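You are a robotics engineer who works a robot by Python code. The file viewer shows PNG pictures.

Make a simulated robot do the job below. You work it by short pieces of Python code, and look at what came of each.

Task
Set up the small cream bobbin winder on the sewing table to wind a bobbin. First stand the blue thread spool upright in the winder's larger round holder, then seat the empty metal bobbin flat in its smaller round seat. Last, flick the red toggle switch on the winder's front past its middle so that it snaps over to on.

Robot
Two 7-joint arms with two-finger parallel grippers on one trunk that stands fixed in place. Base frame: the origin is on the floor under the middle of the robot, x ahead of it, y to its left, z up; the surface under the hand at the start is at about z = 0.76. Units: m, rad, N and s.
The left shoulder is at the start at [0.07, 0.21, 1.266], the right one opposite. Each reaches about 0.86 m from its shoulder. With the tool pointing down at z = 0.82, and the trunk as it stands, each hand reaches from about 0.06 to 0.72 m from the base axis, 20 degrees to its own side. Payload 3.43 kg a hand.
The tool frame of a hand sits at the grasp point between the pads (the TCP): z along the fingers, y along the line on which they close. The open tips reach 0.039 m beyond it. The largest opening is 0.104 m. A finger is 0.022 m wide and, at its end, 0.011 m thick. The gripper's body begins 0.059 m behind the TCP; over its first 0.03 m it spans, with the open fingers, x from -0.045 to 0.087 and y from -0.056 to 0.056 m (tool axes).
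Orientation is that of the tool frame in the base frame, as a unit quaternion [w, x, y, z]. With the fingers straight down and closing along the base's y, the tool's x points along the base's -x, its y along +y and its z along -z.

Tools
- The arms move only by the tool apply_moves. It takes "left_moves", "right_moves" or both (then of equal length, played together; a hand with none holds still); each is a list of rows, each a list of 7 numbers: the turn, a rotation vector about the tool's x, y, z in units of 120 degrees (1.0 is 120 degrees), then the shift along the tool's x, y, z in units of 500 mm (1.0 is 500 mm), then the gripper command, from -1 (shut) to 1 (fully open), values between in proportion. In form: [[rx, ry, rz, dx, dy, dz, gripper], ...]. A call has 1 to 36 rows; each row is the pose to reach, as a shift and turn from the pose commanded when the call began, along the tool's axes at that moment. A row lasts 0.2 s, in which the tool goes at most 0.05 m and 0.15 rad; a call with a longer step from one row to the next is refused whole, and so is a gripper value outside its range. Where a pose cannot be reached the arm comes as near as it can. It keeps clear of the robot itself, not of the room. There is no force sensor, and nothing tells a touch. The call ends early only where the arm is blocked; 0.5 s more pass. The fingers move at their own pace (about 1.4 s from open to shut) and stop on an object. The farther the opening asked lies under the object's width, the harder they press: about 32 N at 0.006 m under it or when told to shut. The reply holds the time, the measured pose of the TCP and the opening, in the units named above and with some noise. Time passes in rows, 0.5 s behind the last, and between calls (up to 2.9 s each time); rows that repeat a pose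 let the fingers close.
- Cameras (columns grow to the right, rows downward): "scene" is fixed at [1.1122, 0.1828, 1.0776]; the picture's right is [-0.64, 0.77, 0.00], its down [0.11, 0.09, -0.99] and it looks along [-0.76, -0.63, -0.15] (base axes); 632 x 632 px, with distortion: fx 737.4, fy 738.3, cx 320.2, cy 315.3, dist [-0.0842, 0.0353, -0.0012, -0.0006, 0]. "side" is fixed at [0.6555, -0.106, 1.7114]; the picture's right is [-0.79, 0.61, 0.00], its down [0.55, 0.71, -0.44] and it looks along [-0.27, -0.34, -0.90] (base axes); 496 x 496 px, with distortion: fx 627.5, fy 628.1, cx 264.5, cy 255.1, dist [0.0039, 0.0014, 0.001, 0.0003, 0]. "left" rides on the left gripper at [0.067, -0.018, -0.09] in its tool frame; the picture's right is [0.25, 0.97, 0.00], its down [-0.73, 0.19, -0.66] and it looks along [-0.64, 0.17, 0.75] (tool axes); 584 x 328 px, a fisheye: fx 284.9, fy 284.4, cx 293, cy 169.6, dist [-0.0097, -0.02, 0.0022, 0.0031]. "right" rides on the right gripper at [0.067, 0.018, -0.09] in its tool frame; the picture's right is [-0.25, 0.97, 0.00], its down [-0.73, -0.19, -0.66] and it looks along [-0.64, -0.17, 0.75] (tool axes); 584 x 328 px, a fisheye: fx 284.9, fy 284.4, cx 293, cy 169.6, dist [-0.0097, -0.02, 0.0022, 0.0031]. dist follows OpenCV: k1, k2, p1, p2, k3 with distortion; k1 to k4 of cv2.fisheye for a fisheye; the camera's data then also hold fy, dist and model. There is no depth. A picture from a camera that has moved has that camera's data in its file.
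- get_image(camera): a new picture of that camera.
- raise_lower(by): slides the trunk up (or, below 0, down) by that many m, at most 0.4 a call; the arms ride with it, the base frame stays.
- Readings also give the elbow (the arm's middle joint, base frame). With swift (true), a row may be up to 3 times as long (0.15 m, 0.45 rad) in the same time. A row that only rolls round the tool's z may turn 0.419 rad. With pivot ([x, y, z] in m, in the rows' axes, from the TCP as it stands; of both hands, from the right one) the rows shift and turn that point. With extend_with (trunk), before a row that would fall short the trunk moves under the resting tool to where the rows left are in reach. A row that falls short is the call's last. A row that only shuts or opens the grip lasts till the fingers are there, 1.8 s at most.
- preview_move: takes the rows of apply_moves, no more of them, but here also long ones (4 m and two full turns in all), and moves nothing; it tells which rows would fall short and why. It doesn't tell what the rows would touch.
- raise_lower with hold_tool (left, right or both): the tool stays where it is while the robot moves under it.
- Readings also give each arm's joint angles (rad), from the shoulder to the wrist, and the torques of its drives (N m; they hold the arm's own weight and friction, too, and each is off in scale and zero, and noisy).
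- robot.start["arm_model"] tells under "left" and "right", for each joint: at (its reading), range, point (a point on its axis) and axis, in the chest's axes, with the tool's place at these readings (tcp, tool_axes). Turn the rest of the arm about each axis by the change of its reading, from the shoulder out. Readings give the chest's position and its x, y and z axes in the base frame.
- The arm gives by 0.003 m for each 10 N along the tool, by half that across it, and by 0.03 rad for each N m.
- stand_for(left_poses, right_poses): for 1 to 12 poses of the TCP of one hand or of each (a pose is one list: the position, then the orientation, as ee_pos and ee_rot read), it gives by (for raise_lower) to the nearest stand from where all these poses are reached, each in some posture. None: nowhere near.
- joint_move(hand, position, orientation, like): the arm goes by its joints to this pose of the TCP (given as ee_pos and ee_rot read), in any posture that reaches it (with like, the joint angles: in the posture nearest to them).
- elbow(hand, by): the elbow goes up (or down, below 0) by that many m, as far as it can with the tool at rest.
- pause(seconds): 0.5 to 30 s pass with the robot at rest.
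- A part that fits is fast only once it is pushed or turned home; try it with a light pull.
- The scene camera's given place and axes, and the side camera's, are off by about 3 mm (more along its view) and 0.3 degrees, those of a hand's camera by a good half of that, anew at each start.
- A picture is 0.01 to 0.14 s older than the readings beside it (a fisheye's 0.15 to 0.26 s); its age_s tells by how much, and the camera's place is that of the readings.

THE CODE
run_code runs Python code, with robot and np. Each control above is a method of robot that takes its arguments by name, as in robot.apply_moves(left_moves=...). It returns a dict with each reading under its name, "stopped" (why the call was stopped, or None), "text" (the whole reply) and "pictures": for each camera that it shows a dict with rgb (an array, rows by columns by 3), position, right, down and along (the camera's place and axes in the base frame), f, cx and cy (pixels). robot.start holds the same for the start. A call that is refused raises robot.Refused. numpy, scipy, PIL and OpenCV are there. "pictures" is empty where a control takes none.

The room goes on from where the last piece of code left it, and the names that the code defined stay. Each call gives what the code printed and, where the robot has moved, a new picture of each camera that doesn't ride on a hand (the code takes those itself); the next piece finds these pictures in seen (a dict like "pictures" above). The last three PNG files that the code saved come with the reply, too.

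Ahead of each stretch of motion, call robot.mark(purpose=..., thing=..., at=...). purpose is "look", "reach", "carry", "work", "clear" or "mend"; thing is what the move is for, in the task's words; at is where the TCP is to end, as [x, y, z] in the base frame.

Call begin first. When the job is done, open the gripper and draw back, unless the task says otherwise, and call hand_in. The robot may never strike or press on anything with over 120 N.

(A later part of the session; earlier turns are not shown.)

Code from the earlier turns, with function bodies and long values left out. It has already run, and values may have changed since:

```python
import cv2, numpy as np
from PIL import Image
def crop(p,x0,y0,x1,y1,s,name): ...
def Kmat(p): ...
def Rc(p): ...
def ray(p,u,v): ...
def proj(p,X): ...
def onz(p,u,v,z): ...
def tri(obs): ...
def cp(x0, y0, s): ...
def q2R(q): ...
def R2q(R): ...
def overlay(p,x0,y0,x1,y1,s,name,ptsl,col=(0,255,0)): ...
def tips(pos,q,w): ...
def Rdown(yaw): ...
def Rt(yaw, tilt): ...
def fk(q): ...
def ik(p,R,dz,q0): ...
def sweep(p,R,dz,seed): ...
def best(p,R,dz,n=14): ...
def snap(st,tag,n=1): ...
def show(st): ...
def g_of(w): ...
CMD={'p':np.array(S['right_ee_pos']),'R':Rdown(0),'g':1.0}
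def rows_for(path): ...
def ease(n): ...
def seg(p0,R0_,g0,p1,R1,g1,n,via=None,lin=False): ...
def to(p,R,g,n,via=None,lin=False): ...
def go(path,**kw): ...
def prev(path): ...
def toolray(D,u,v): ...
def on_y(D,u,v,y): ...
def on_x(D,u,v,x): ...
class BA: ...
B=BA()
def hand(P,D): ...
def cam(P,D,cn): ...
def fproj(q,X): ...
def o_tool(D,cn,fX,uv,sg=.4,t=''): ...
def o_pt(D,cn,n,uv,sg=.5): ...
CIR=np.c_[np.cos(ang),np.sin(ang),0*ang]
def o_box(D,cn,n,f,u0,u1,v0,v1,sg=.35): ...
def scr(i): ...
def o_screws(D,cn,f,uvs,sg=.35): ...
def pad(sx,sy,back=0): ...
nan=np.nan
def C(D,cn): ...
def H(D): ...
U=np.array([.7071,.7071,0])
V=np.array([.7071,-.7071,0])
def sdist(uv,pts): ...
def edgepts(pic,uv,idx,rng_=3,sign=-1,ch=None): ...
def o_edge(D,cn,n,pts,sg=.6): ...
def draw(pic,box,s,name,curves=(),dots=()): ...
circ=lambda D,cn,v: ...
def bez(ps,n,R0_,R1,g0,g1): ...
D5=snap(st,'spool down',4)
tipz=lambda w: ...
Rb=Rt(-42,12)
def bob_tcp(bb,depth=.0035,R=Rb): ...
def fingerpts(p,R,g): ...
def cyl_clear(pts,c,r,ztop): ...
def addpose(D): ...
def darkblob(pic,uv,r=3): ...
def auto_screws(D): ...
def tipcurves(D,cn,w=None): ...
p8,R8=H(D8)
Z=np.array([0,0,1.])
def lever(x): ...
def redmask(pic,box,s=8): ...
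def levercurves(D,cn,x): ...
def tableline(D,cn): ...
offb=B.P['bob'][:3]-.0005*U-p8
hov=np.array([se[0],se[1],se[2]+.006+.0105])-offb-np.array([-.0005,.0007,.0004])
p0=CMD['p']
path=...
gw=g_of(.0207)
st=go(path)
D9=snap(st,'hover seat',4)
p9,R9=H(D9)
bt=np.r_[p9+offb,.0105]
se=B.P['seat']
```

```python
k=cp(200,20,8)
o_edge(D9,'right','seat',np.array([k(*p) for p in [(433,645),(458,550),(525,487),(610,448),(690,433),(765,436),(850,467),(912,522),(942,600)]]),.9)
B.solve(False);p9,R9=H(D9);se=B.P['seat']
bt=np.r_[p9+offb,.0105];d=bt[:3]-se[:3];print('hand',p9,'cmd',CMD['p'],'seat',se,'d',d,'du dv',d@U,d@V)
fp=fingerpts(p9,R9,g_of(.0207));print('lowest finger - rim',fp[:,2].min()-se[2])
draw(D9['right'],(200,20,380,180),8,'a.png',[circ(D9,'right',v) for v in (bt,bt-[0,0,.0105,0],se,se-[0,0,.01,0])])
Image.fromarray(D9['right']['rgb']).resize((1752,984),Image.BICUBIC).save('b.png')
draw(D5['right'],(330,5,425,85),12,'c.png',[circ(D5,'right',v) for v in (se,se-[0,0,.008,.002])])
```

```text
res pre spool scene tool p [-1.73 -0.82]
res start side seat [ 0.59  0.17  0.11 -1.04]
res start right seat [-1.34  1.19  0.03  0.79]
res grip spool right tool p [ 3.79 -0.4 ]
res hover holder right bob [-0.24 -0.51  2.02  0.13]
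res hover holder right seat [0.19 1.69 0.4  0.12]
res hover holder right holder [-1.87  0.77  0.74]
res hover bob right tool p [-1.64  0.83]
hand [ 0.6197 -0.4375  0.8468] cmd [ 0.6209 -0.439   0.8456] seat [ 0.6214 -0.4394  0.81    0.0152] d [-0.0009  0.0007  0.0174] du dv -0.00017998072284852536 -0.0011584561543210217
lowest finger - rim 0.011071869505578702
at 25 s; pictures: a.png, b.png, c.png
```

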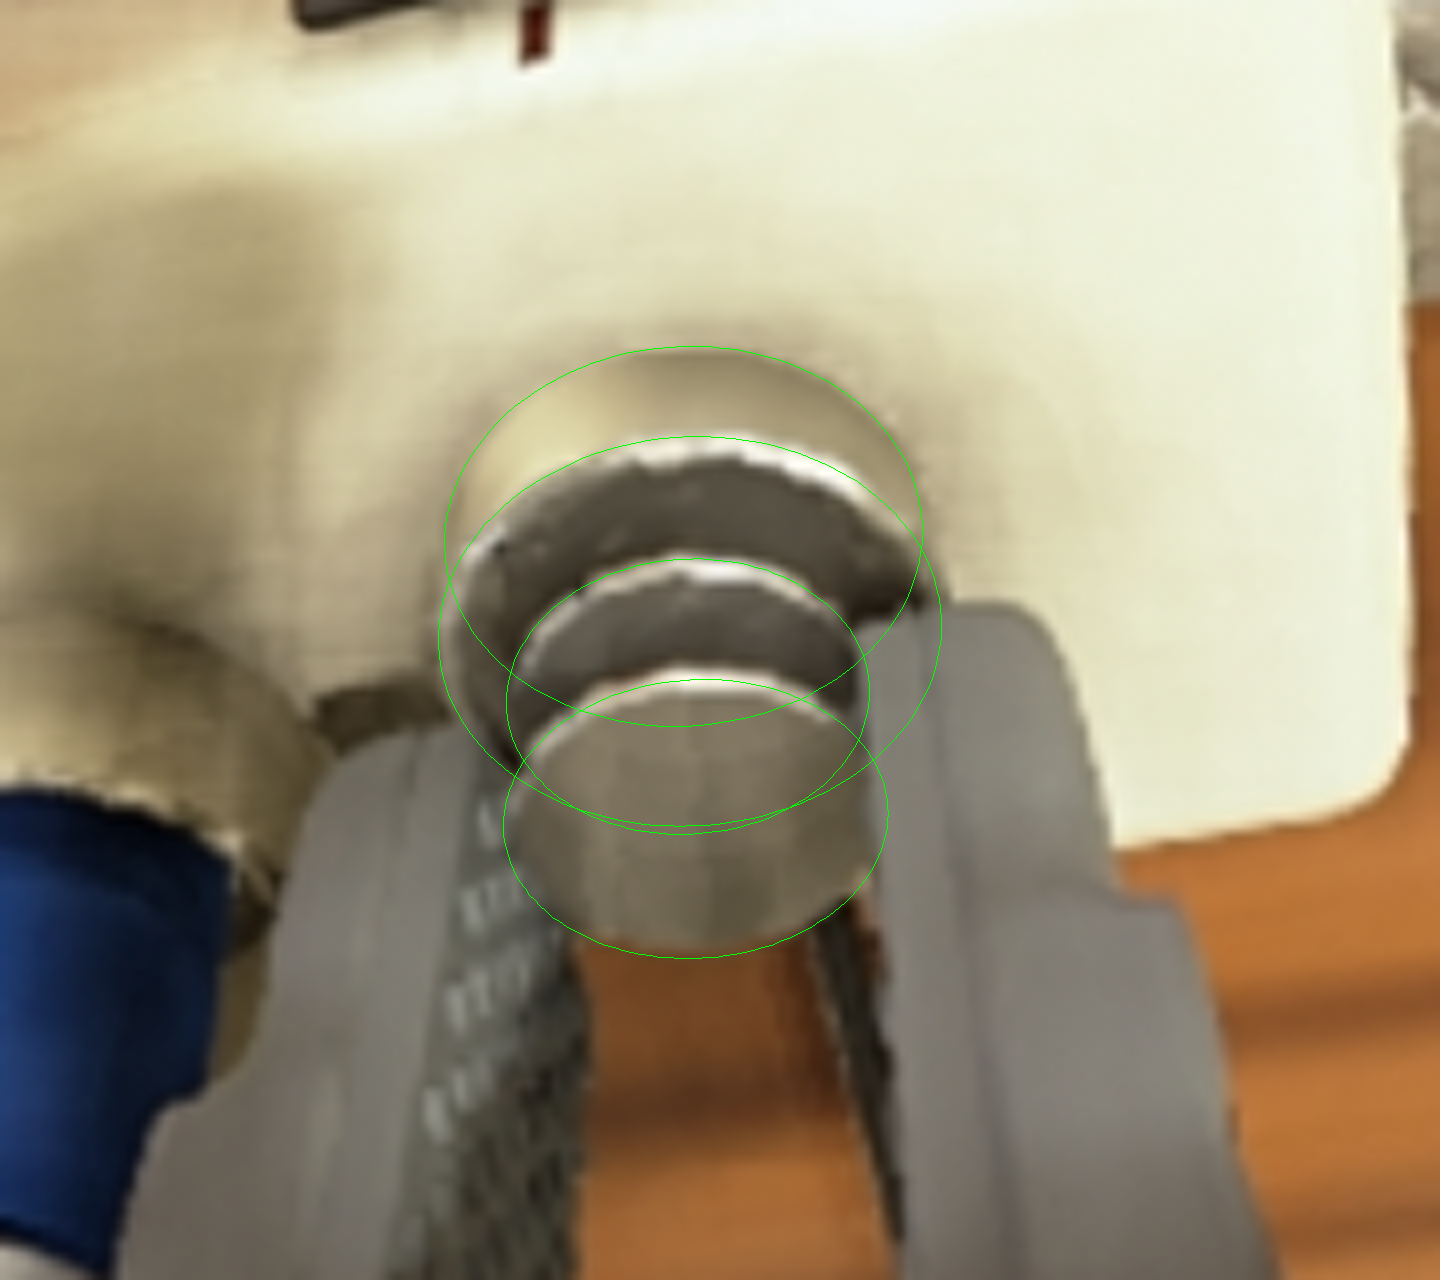

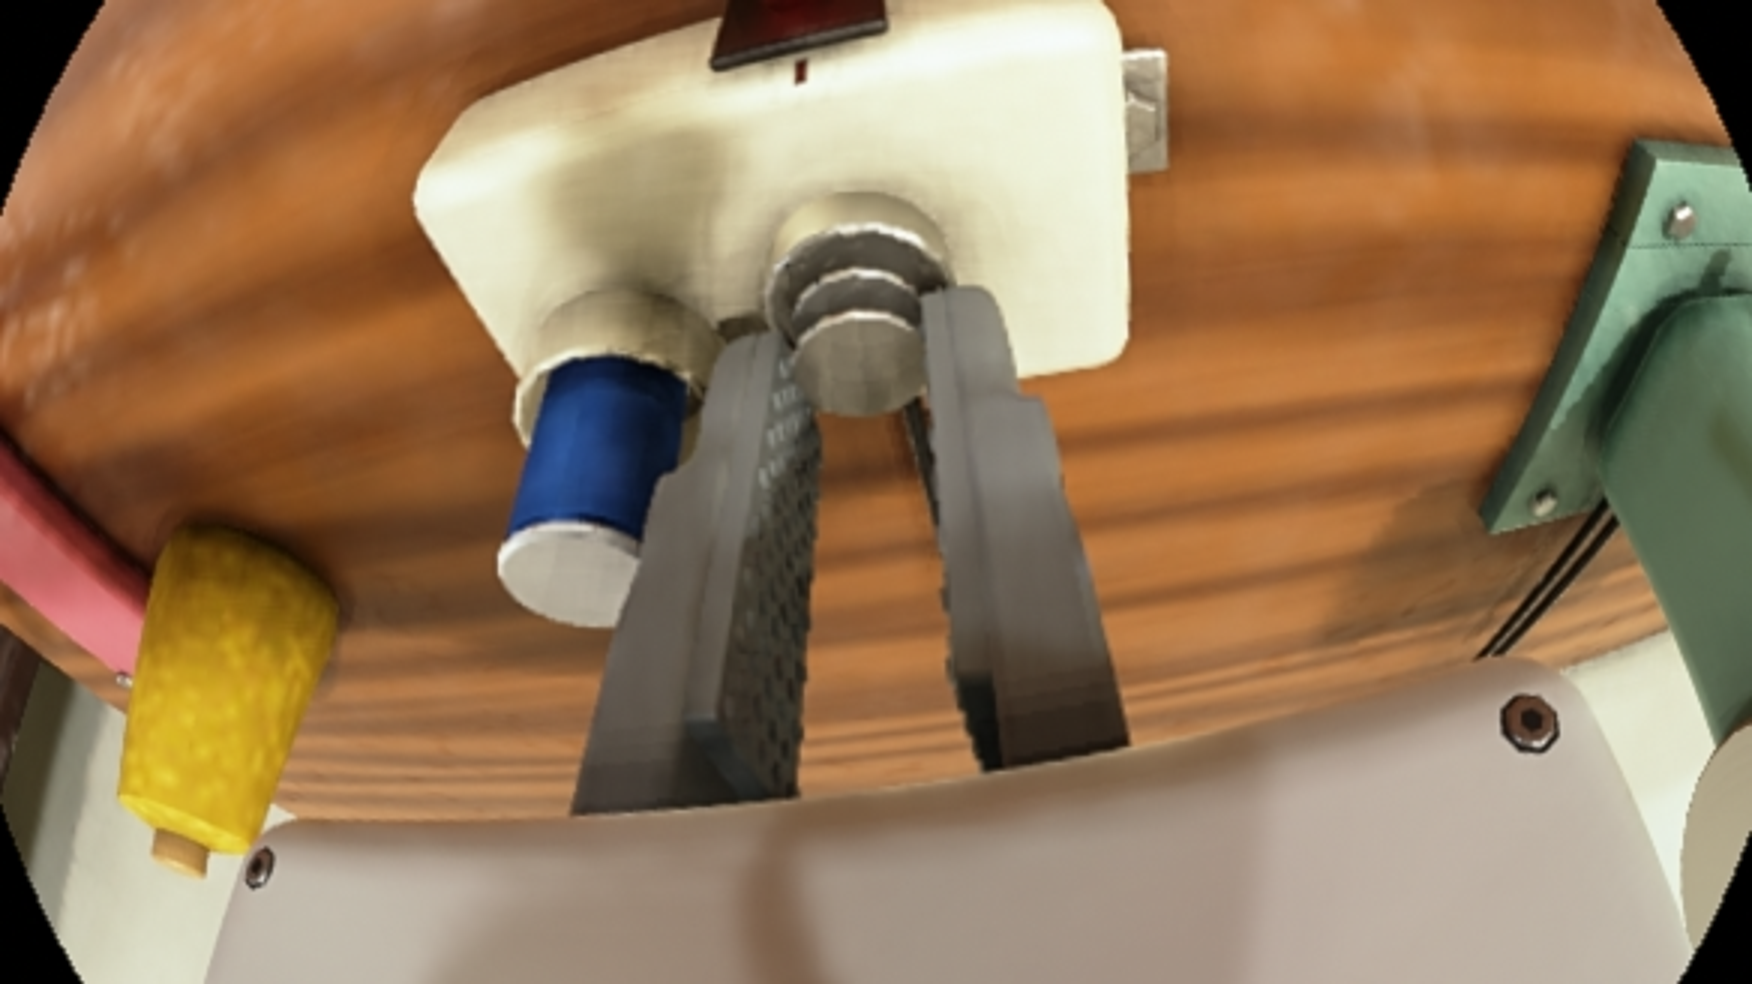

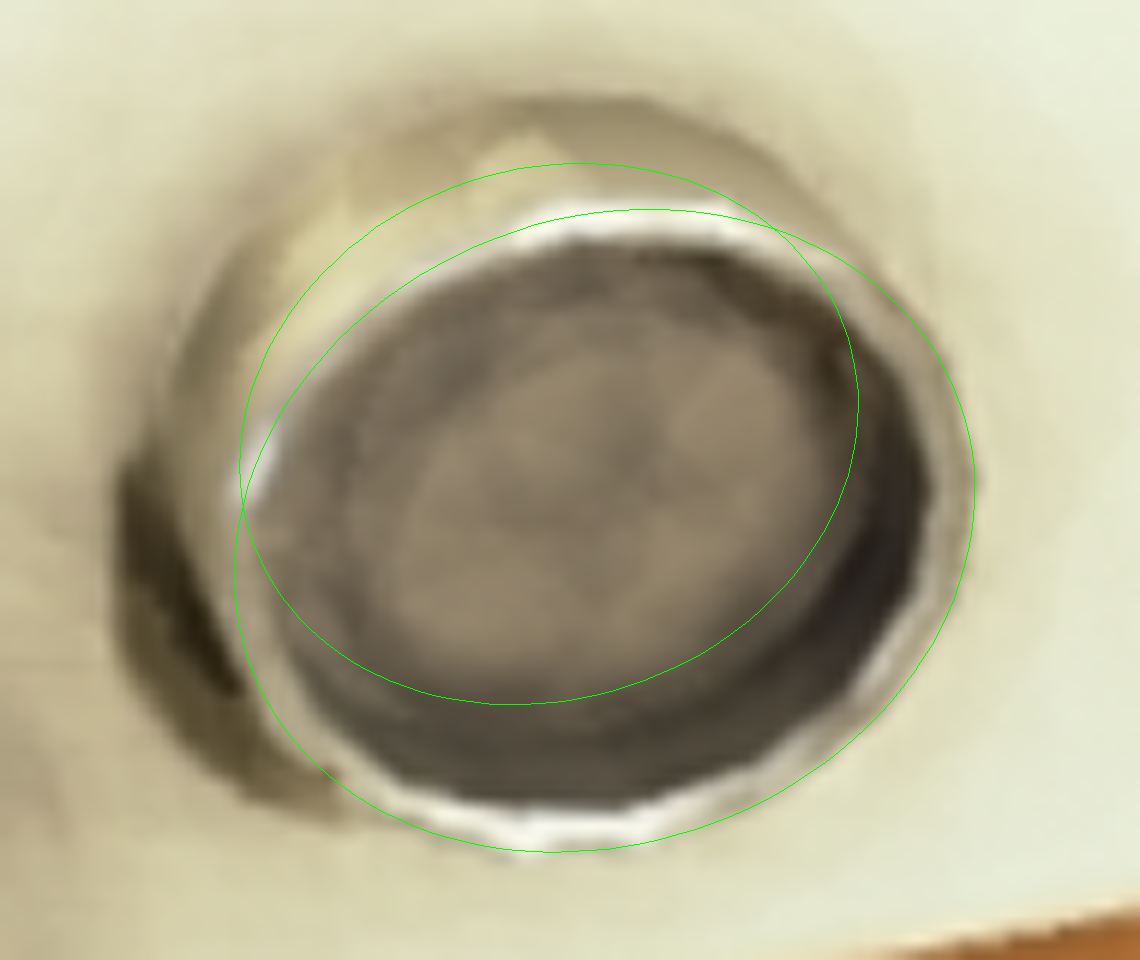

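```python
tgt=CMD['p']+.0013*V+.0002*U-.0102*Z
robot.mark(purpose='carry',thing='empty metal bobbin',at=tgt.round(4).tolist())
st=go(to(tgt,Rb,CMD['g'],4,via=CMD['p']+.0013*V+.0002*U-.004*Z))
D10=snap(st,'in seat',4);addpose(D10);auto_screws(D10)
B.solve(False);p10,R10=H(D10);se=B.P['seat']
bt=np.r_[p10+offb,.0105];d=bt[:3]-se[:3];print('hand',p10,'d',d,'du dv',d@U,d@V,'finger-rim',fingerpts(p10,R10,g_of(.0207))[:,2].min()-se[2])
draw(D10['right'],(200,20,380,180),8,'a.png',[circ(D10,'right',se)])
draw(D10['scene'],(135,410,195,475),16,'b.png',[])
```

```text
{'stopped': None, 'clock': 26.5, 'right_ee_pos': [0.6223, -0.4376, 0.838], 'right_ee_rot': [0.098, 0.356, 0.929, -0.036], 'right_gripper_width': 0.0207, 'right_joint angles': [-1.094, 2.499, 0.754, 1.133, -1.164, 0.36, 2.77], 'right_joint torques': [21.36, 5.04, 5.45, -4.51, 0.25, -0.03, -0.02], 'right_elbow': [0.3464, -0.4013, 1.1422], 'chest position': [0.0031, -0.004, 1.0256]}
cmd [ 0.6219 -0.4398  0.8354] err mm [0.3509 2.1595 2.629 ] rot err [ 0.0024 -0.0017  0.0014]
in seat 0 [-0.21 -0.39]
in seat 1 [-0.05 -0.42]
in seat 2 [-0.   -0.52]
in seat 3 [-0.24 -0.34]
res pre spool scene tool p [-1.74 -0.82]
res start side seat [ 0.59  0.17  0.11 -1.04]
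res start right seat [-1.34  1.19  0.02  0.78]
res grip spool right tool p [ 3.79 -0.4 ]
res hover holder right bob [-0.24 -0.51  2.02  0.13]
res hover holder right seat [0.19 1.69 0.39 0.12]
res hover holder right holder [-1.87  0.77  0.74]
res hover bob right tool p [-1.63  0.83]
hand [ 0.6213 -0.4382  0.8366] d [ 0.0007 -0.      0.0072] du dv 0.00048237638916244984 0.000484627890640128 finger-rim 0.0008984028175968994
at 27 s; pictures: scene, side, a.png, b.png
```

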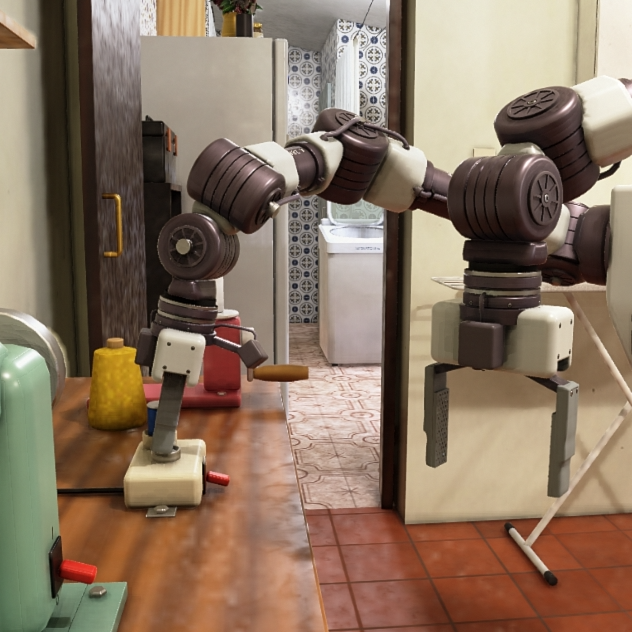

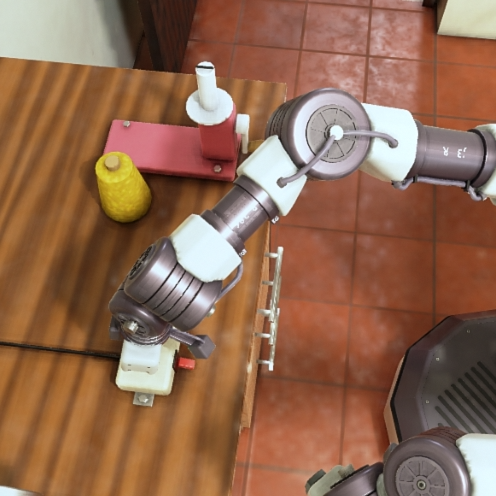

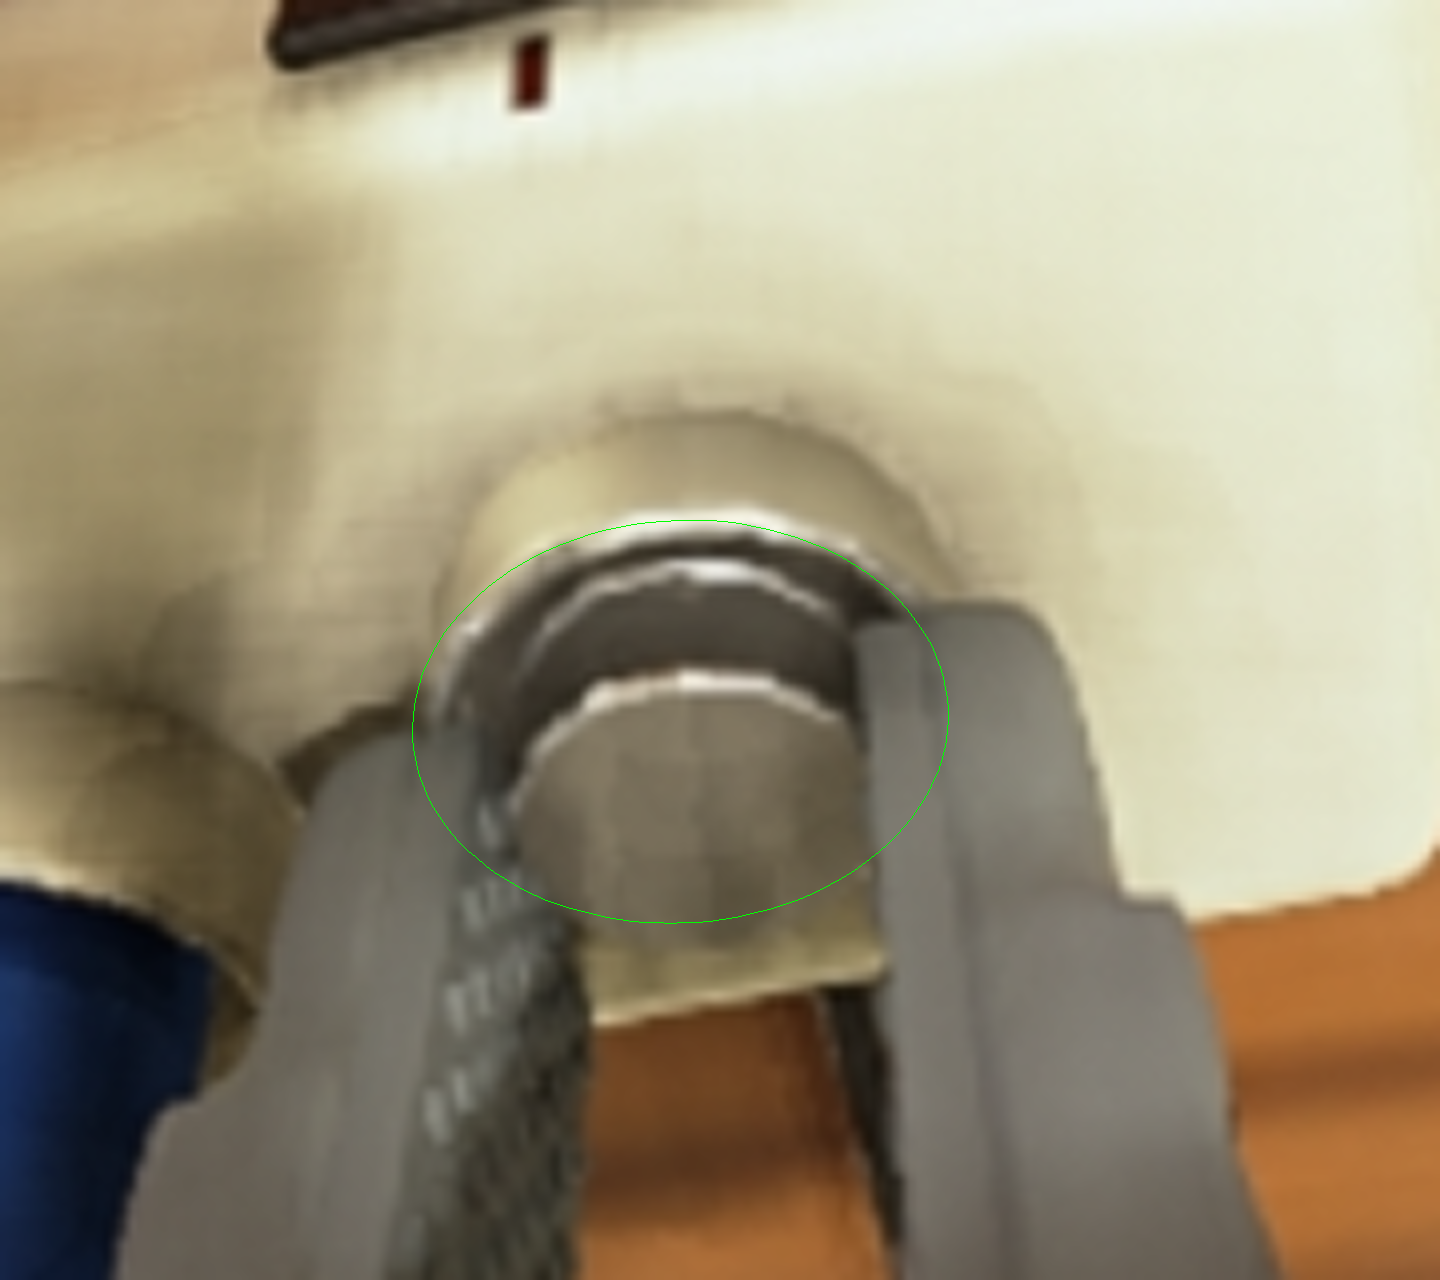

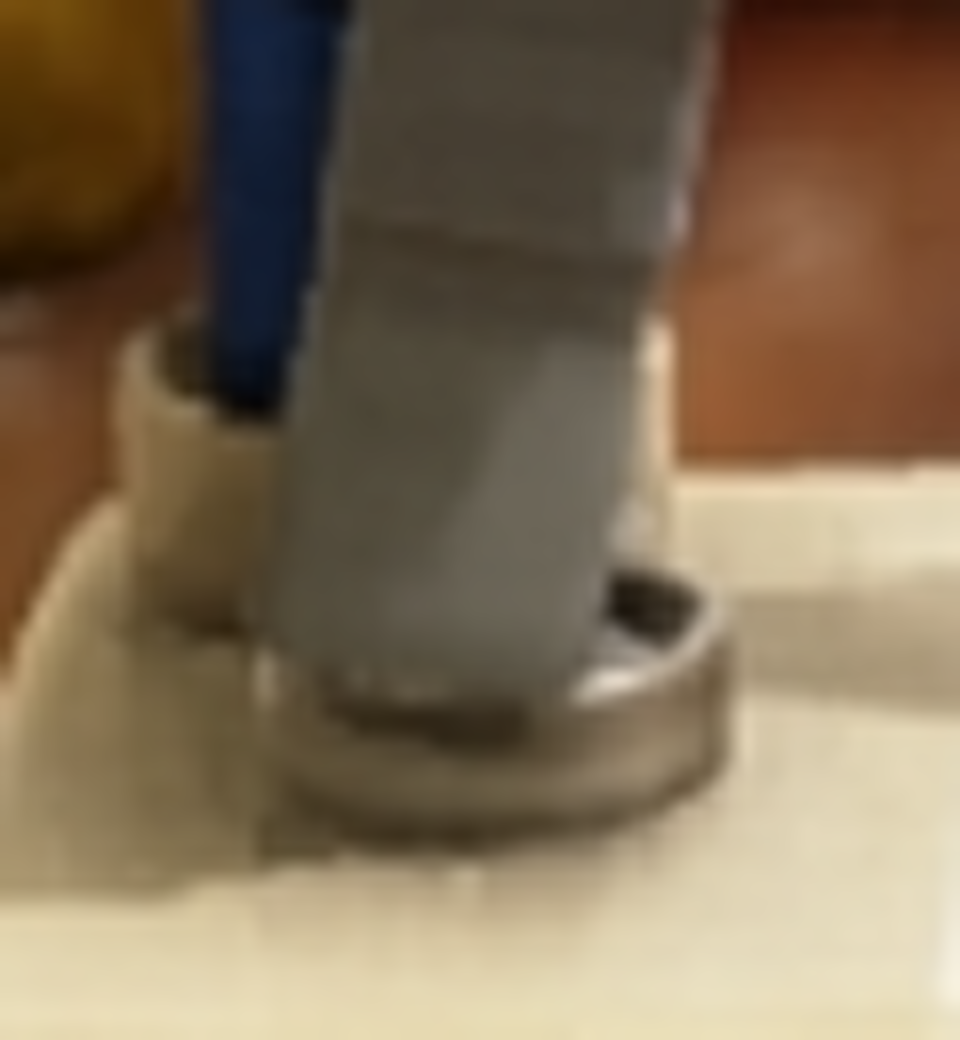

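```python
p0=CMD['p'];up=p0+.020*Z-.004*V+.001*U
robot.mark(purpose='clear',thing='empty metal bobbin',at=up.round(4).tolist())
path=[(p0,Rb,g_of(.026))]+seg(p0,Rb,g_of(.026),up,Rb,g_of(.026),3)
st=go(path)
D11=snap(st,'bob released',4);addpose(D11);auto_screws(D11)
draw(D11['right'],(200,0,380,160),8,'a.png',[])
draw(D11['scene'],(135,410,195,475),16,'b.png',[])
```

```text
{'stopped': None, 'clock': 28.0, 'right_ee_pos': [0.6186, -0.4348, 0.8571], 'right_ee_rot': [0.098, 0.356, 0.929, -0.035], 'right_gripper_width': 0.0255, 'right_joint angles': [-1.052, 2.506, 0.75, 1.141, -1.197, 0.38, 2.763], 'right_joint torques': [21.36, 6.27, 5.57, -4.86, 0.11, 0.0, -0.02], 'right_elbow': [0.3405, -0.4004, 1.155], 'chest position': [0.003, -0.0041, 1.0256]}
cmd [ 0.6198 -0.4362  0.8554] err mm [-1.2278  1.424   1.729 ] rot err [ 0.0042 -0.0024  0.0016]
bob released 0 [0.58 0.55]
bob released 1 [0.49 0.65]
bob released 2 [0.45 0.69]
bob released 3 [0.41 0.76]
at 28 s; pictures: scene, side, a.png, b.png
```

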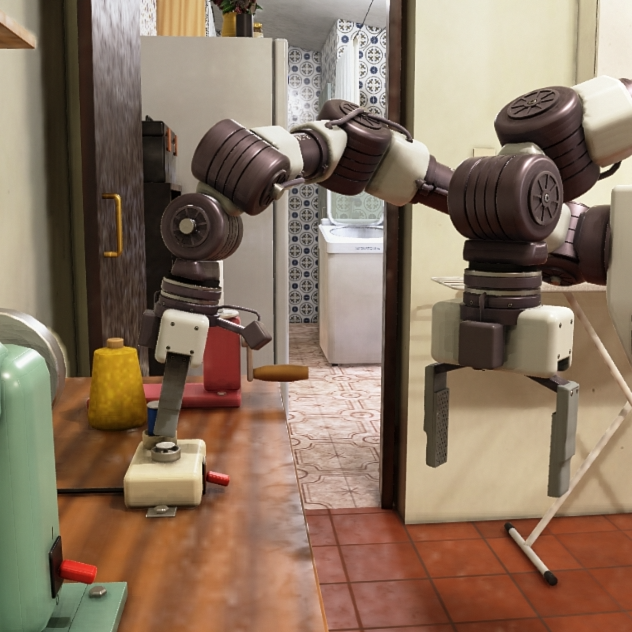

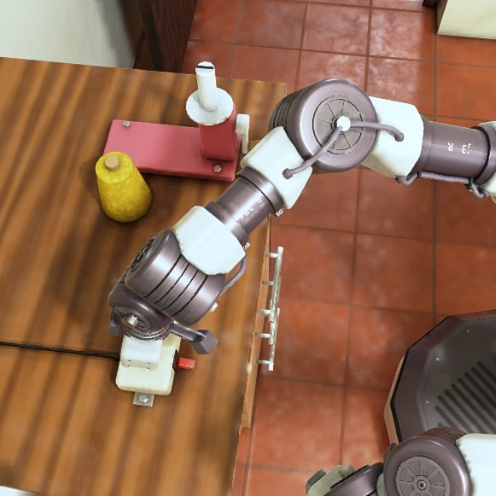

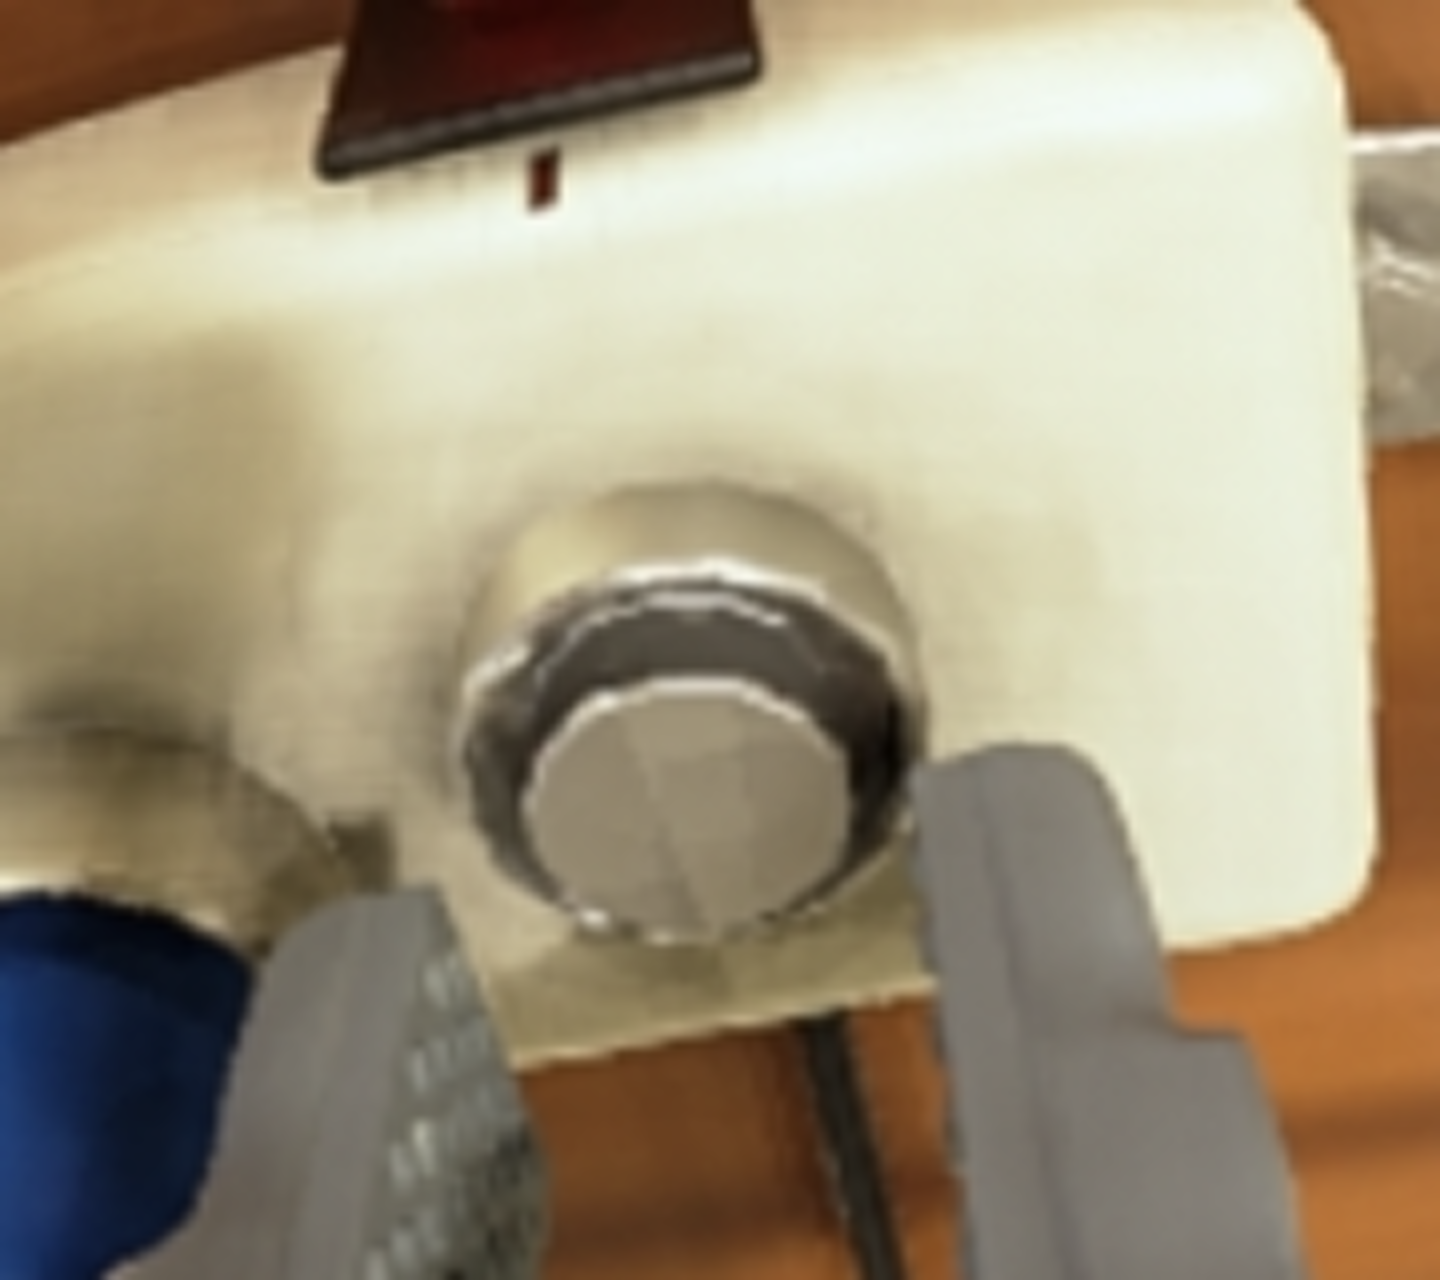

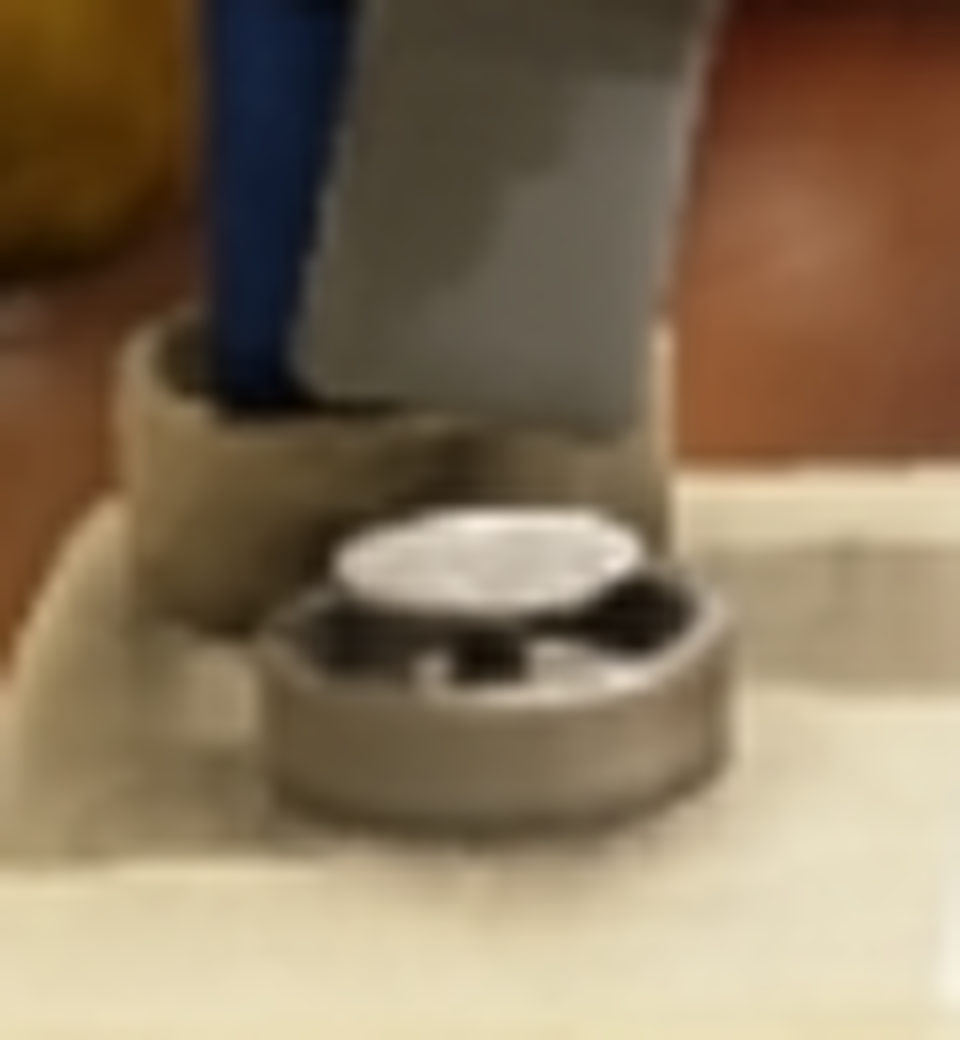

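```python
k=cp(200,0,8)
B.par('bob2',[.6214,-.4394,.815,.0105]);o_box(D11,'right','bob2',k,521,853,678,938,.6);o_box(D11,'scene','bob2',cp(135,410,16),332,645,507,615)
o_box(D11,'right','seat',k,447,930,560,nan,.7)
B.solve(False);print('bob2',B.P['bob2'],'seat',B.P['seat'])
def onv(D,cn,uv,v):
    q=C(D,cn);d=ray(q,*uv);o=q['position'];X=o+d*(v-o@V)/(d@V);return np.array([X@U,X@V,X[2]])
for uv in [(544,180),(318,165),(762,60)]: print(onv(D11,'right',k(*uv),.7085))
Rw=Rt(-44,3)
def sw_tcp(u,v,ztip,w): return u*U+v*V+ztip*Z-Rw[:,2]*tipz(w)
gs=sw_tcp(.1285,.6820,.7665,.015);print(gs)
hov=gs+.022*Z-np.array([-.0006,.0015,.001])
p0=CMD['p']
path=bez([p0,p0-.04*V+.006*Z,hov+.04*Z,hov],8,Rb,Rw,CMD['g'],g_of(.028))
for p,R,g in path:
    f_=fingerpts(p,R,g);print(p,round((f_@V).max(),4),round(f_[:,2].min(),4))
prev(path+[(hov-.022*Z,Rw,g_of(.028)),(hov-.012*Z,Rw,g_of(.028))])
```

```text
res pre spool scene tool p [-1.73 -0.73]
res start side seat [ 0.6   0.15  0.12 -1.04]
res start right seat [-1.32  1.19  0.05  0.79]
res grip spool right tool p [ 3.85 -0.49]
res hover holder right bob [-0.24 -0.52  2.02  0.11]
res hover holder right seat [0.23 1.75 0.45 0.17]
res hover holder right holder [-1.88  0.74  0.78]
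res hover bob right tool p [-1.65  0.88]
bob2 [ 0.6217 -0.4402  0.8151  0.0101] seat [ 0.6214 -0.4394  0.8101  0.0152]
[0.1299 0.7085 0.8114]
[0.116  0.7085 0.7999]
[0.1425 0.7085 0.7994]
[ 0.5722 -0.3905  0.7894]
[ 0.6131 -0.4296  0.8565] 0.7541 0.8299
[ 0.6042 -0.4209  0.8568] 0.7412 0.8303
[ 0.5945 -0.4117  0.8551] 0.7272 0.8287
[ 0.5857 -0.4035  0.8501] 0.7145 0.8238
[ 0.579  -0.3975  0.8417] 0.7048 0.8155
[ 0.575  -0.3939  0.8308] 0.6987 0.8048
[ 0.5732 -0.3924  0.8196] 0.6959 0.7937
[ 0.5728 -0.392   0.8104] 0.695 0.7846
every row is in reach
at 28 s; pictures: scene, side
```

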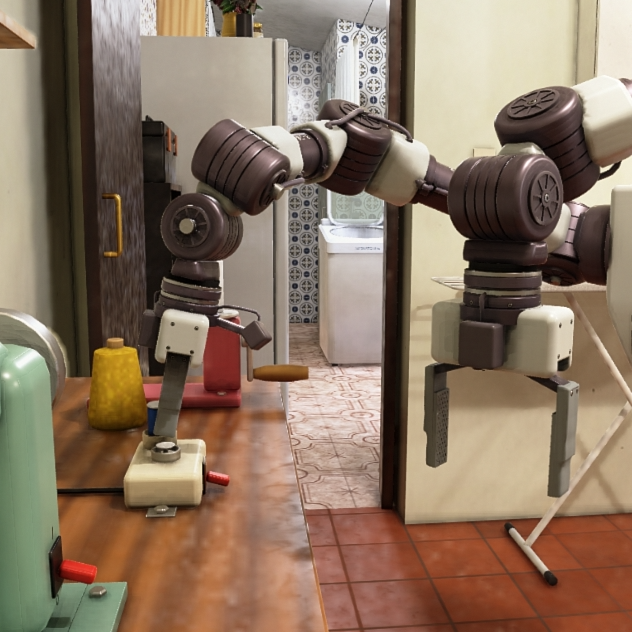

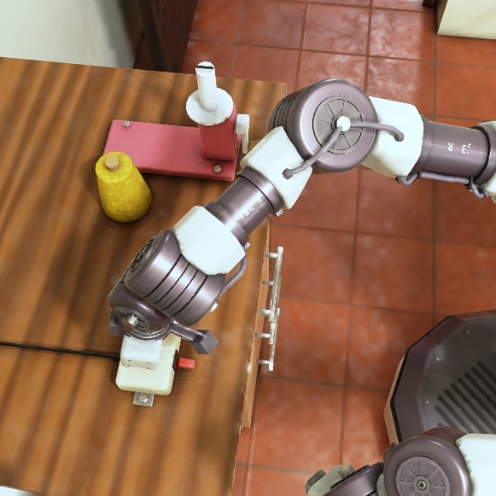

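```python
gs=sw_tcp(.1290,.6820,.7665,.015)
robot.mark(purpose='reach',thing='red toggle switch',at=gs.round(4).tolist())
tgt=gs-np.array([-.0006,.0015,.0008])
path=bez([p0,p0-.05*V+.008*Z,tgt+.07*Z,tgt+.03*Z,tgt],10,Rb,Rw,CMD['g'],g_of(.028))
for p,R,g in path:
    f_=fingerpts(p,R,g);print(p,round((f_@V).max(),4),round(f_[:,2].min(),4))
pv=robot.preview_move(right_moves=rows_for(path))['text'];print(pv)
assert pv.startswith('every row')
st=go(path)
D12=snap(st,'at switch',4);addpose(D12);auto_screws(D12)
B.solve(False);p12,R12=H(D12);print(p12,p12@U,p12@V)
x=np.array([.1290,.6815,.7715,-.245,.024,.015,.008])
draw(D12['right'],(190,30,400,200),7,'a.png',levercurves(D12,'right',x))
draw(D12['scene'],(185,440,245,505),16,'b.png',levercurves(D12,'scene',x))
```

```text
[ 0.6116 -0.428   0.857 ] 0.752 0.8304
[ 0.6019 -0.4185  0.8582] 0.7381 0.8316
[ 0.5925 -0.4094  0.8574] 0.7245 0.8309
[ 0.5846 -0.402   0.8533] 0.7132 0.8269
[ 0.5789 -0.3968  0.8452] 0.7049 0.8189
[ 0.5756 -0.3937  0.8336] 0.6999 0.8074
[ 0.5739 -0.3923  0.8201] 0.6972 0.794
[ 0.5733 -0.3918  0.807 ] 0.6959 0.7811
[ 0.5732 -0.3917  0.7962] 0.6953 0.7704
[ 0.5732 -0.3917  0.7886] 0.695 0.7628
every row is in reach
{'stopped': None, 'clock': 30.5, 'right_ee_pos': [0.5727, -0.3894, 0.7897], 'right_ee_rot': [0.027, 0.374, 0.927, -0.008], 'right_gripper_width': 0.0269, 'right_joint angles': [-1.134, 2.433, 0.815, 1.36, -1.166, 0.354, 2.953], 'right_joint torques': [19.67, 5.44, 6.8, -3.6, 0.04, 0.12, 0.03], 'right_elbow': [0.3353, -0.4248, 1.1273], 'chest position': [0.0029, -0.0041, 1.0256]}
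cmd [ 0.5732 -0.3917  0.7886] err mm [-0.4963  2.2941  1.1404] rot err [ 0.0013 -0.0064  0.0011]
at switch 0 [ 0.56 -0.1 ]
at switch 1 [ 0.46 -0.12]
at switch 2 [ 0.36 -0.05]
at switch 3 [0.25 0.27]
res pre spool scene tool p [-1.74 -0.73]
res start side seat [ 0.59  0.15  0.12 -1.04]
res start right seat [-1.32  1.19  0.05  0.79]
res grip spool right tool p [ 3.85 -0.49]
res hover holder right bob [-0.24 -0.52  2.03  0.12]
res hover holder right seat [0.23 1.75 0.45 0.17]
res hover holder right holder [-1.88  0.74  0.78]
res hover bob right tool p [-1.65  0.88]
[ 0.5721 -0.3901  0.7892] 0.12865514723081717 0.6803480984572294
at 31 s; pictures: scene, side, a.png, b.png
```

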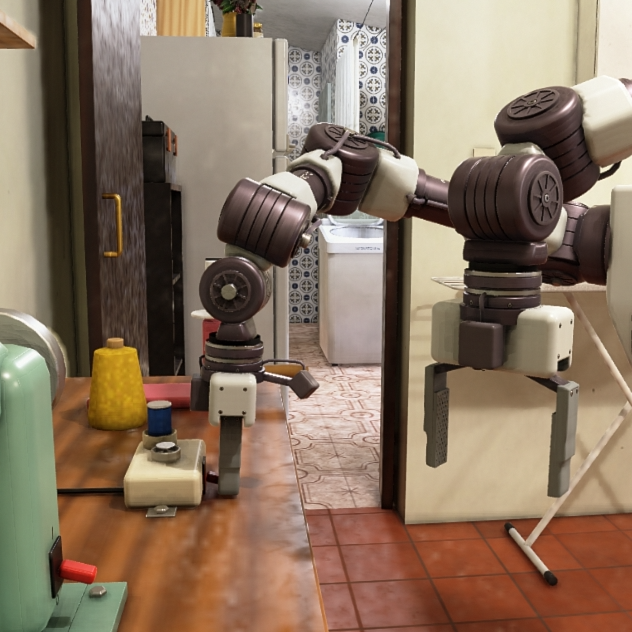

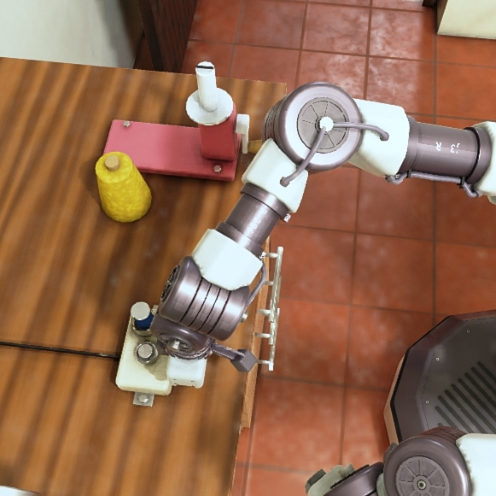

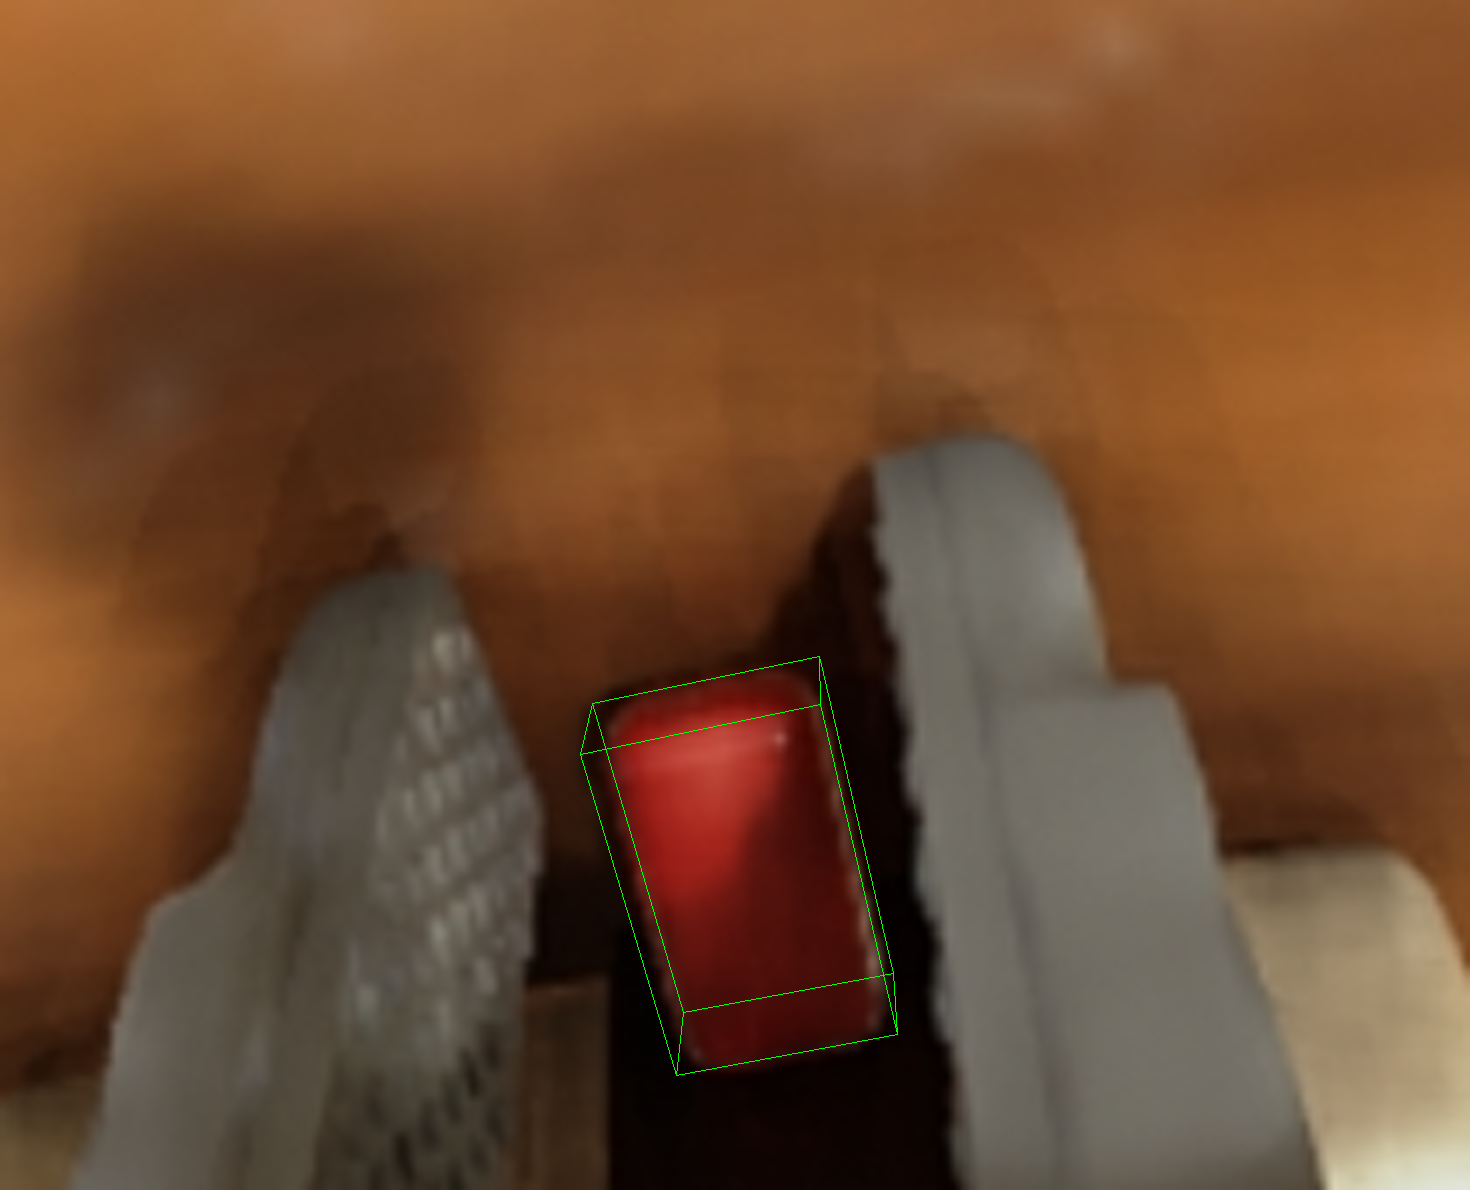

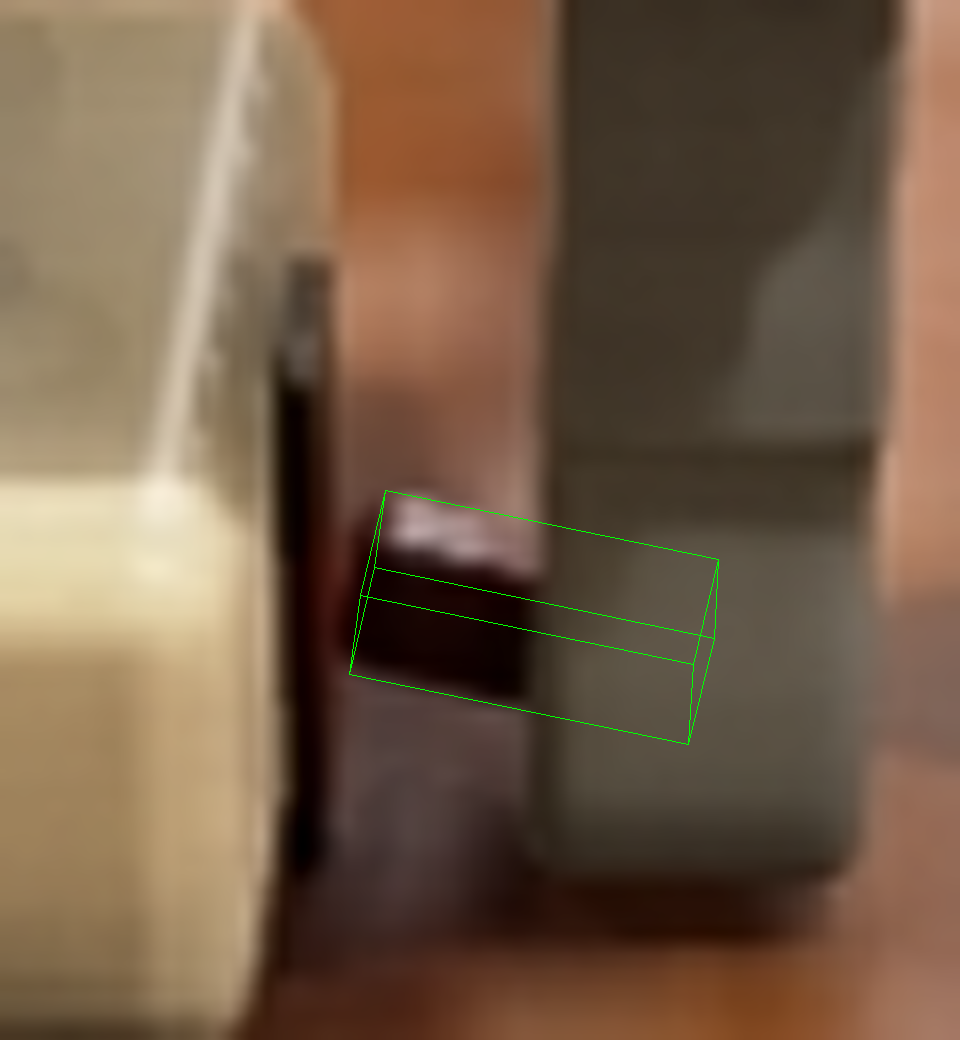

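```python
p0=CMD['p']+.0003*U
end=p0+.0085*Z-.0004*V
robot.mark(purpose='work',thing='red toggle switch',at=end.round(4).tolist())
gq=g_of(.0113)
path=[(CMD['p'],Rw,gq),(p0+.004*Z-.0006*V,Rw,gq),(end,Rw,gq)]
st=go(path)
D13=snap(st,'flicked',4);addpose(D13)
draw(D13['right'],(190,30,400,200),7,'a.png',[])
draw(D13['scene'],(185,440,245,505),16,'b.png',[])
```

```text
{'stopped': None, 'clock': 31.9, 'right_ee_pos': [0.5725, -0.3898, 0.7977], 'right_ee_rot': [0.023, 0.375, 0.927, -0.008], 'right_gripper_width': 0.0139, 'right_joint angles': [-1.122, 2.442, 0.813, 1.351, -1.183, 0.375, 2.95], 'right_joint torques': [23.14, 5.27, 7.53, -4.23, 0.44, -0.3, -0.18], 'right_elbow': [0.3345, -0.4206, 1.1323], 'chest position': [0.0031, -0.0041, 1.0256]}
cmd [ 0.5731 -0.3912  0.7971] err mm [-0.6256  1.3991  0.6404] rot err [ 0.0043  0.001  -0.0008]
at 32 s; pictures: scene, side, a.png, b.png
```

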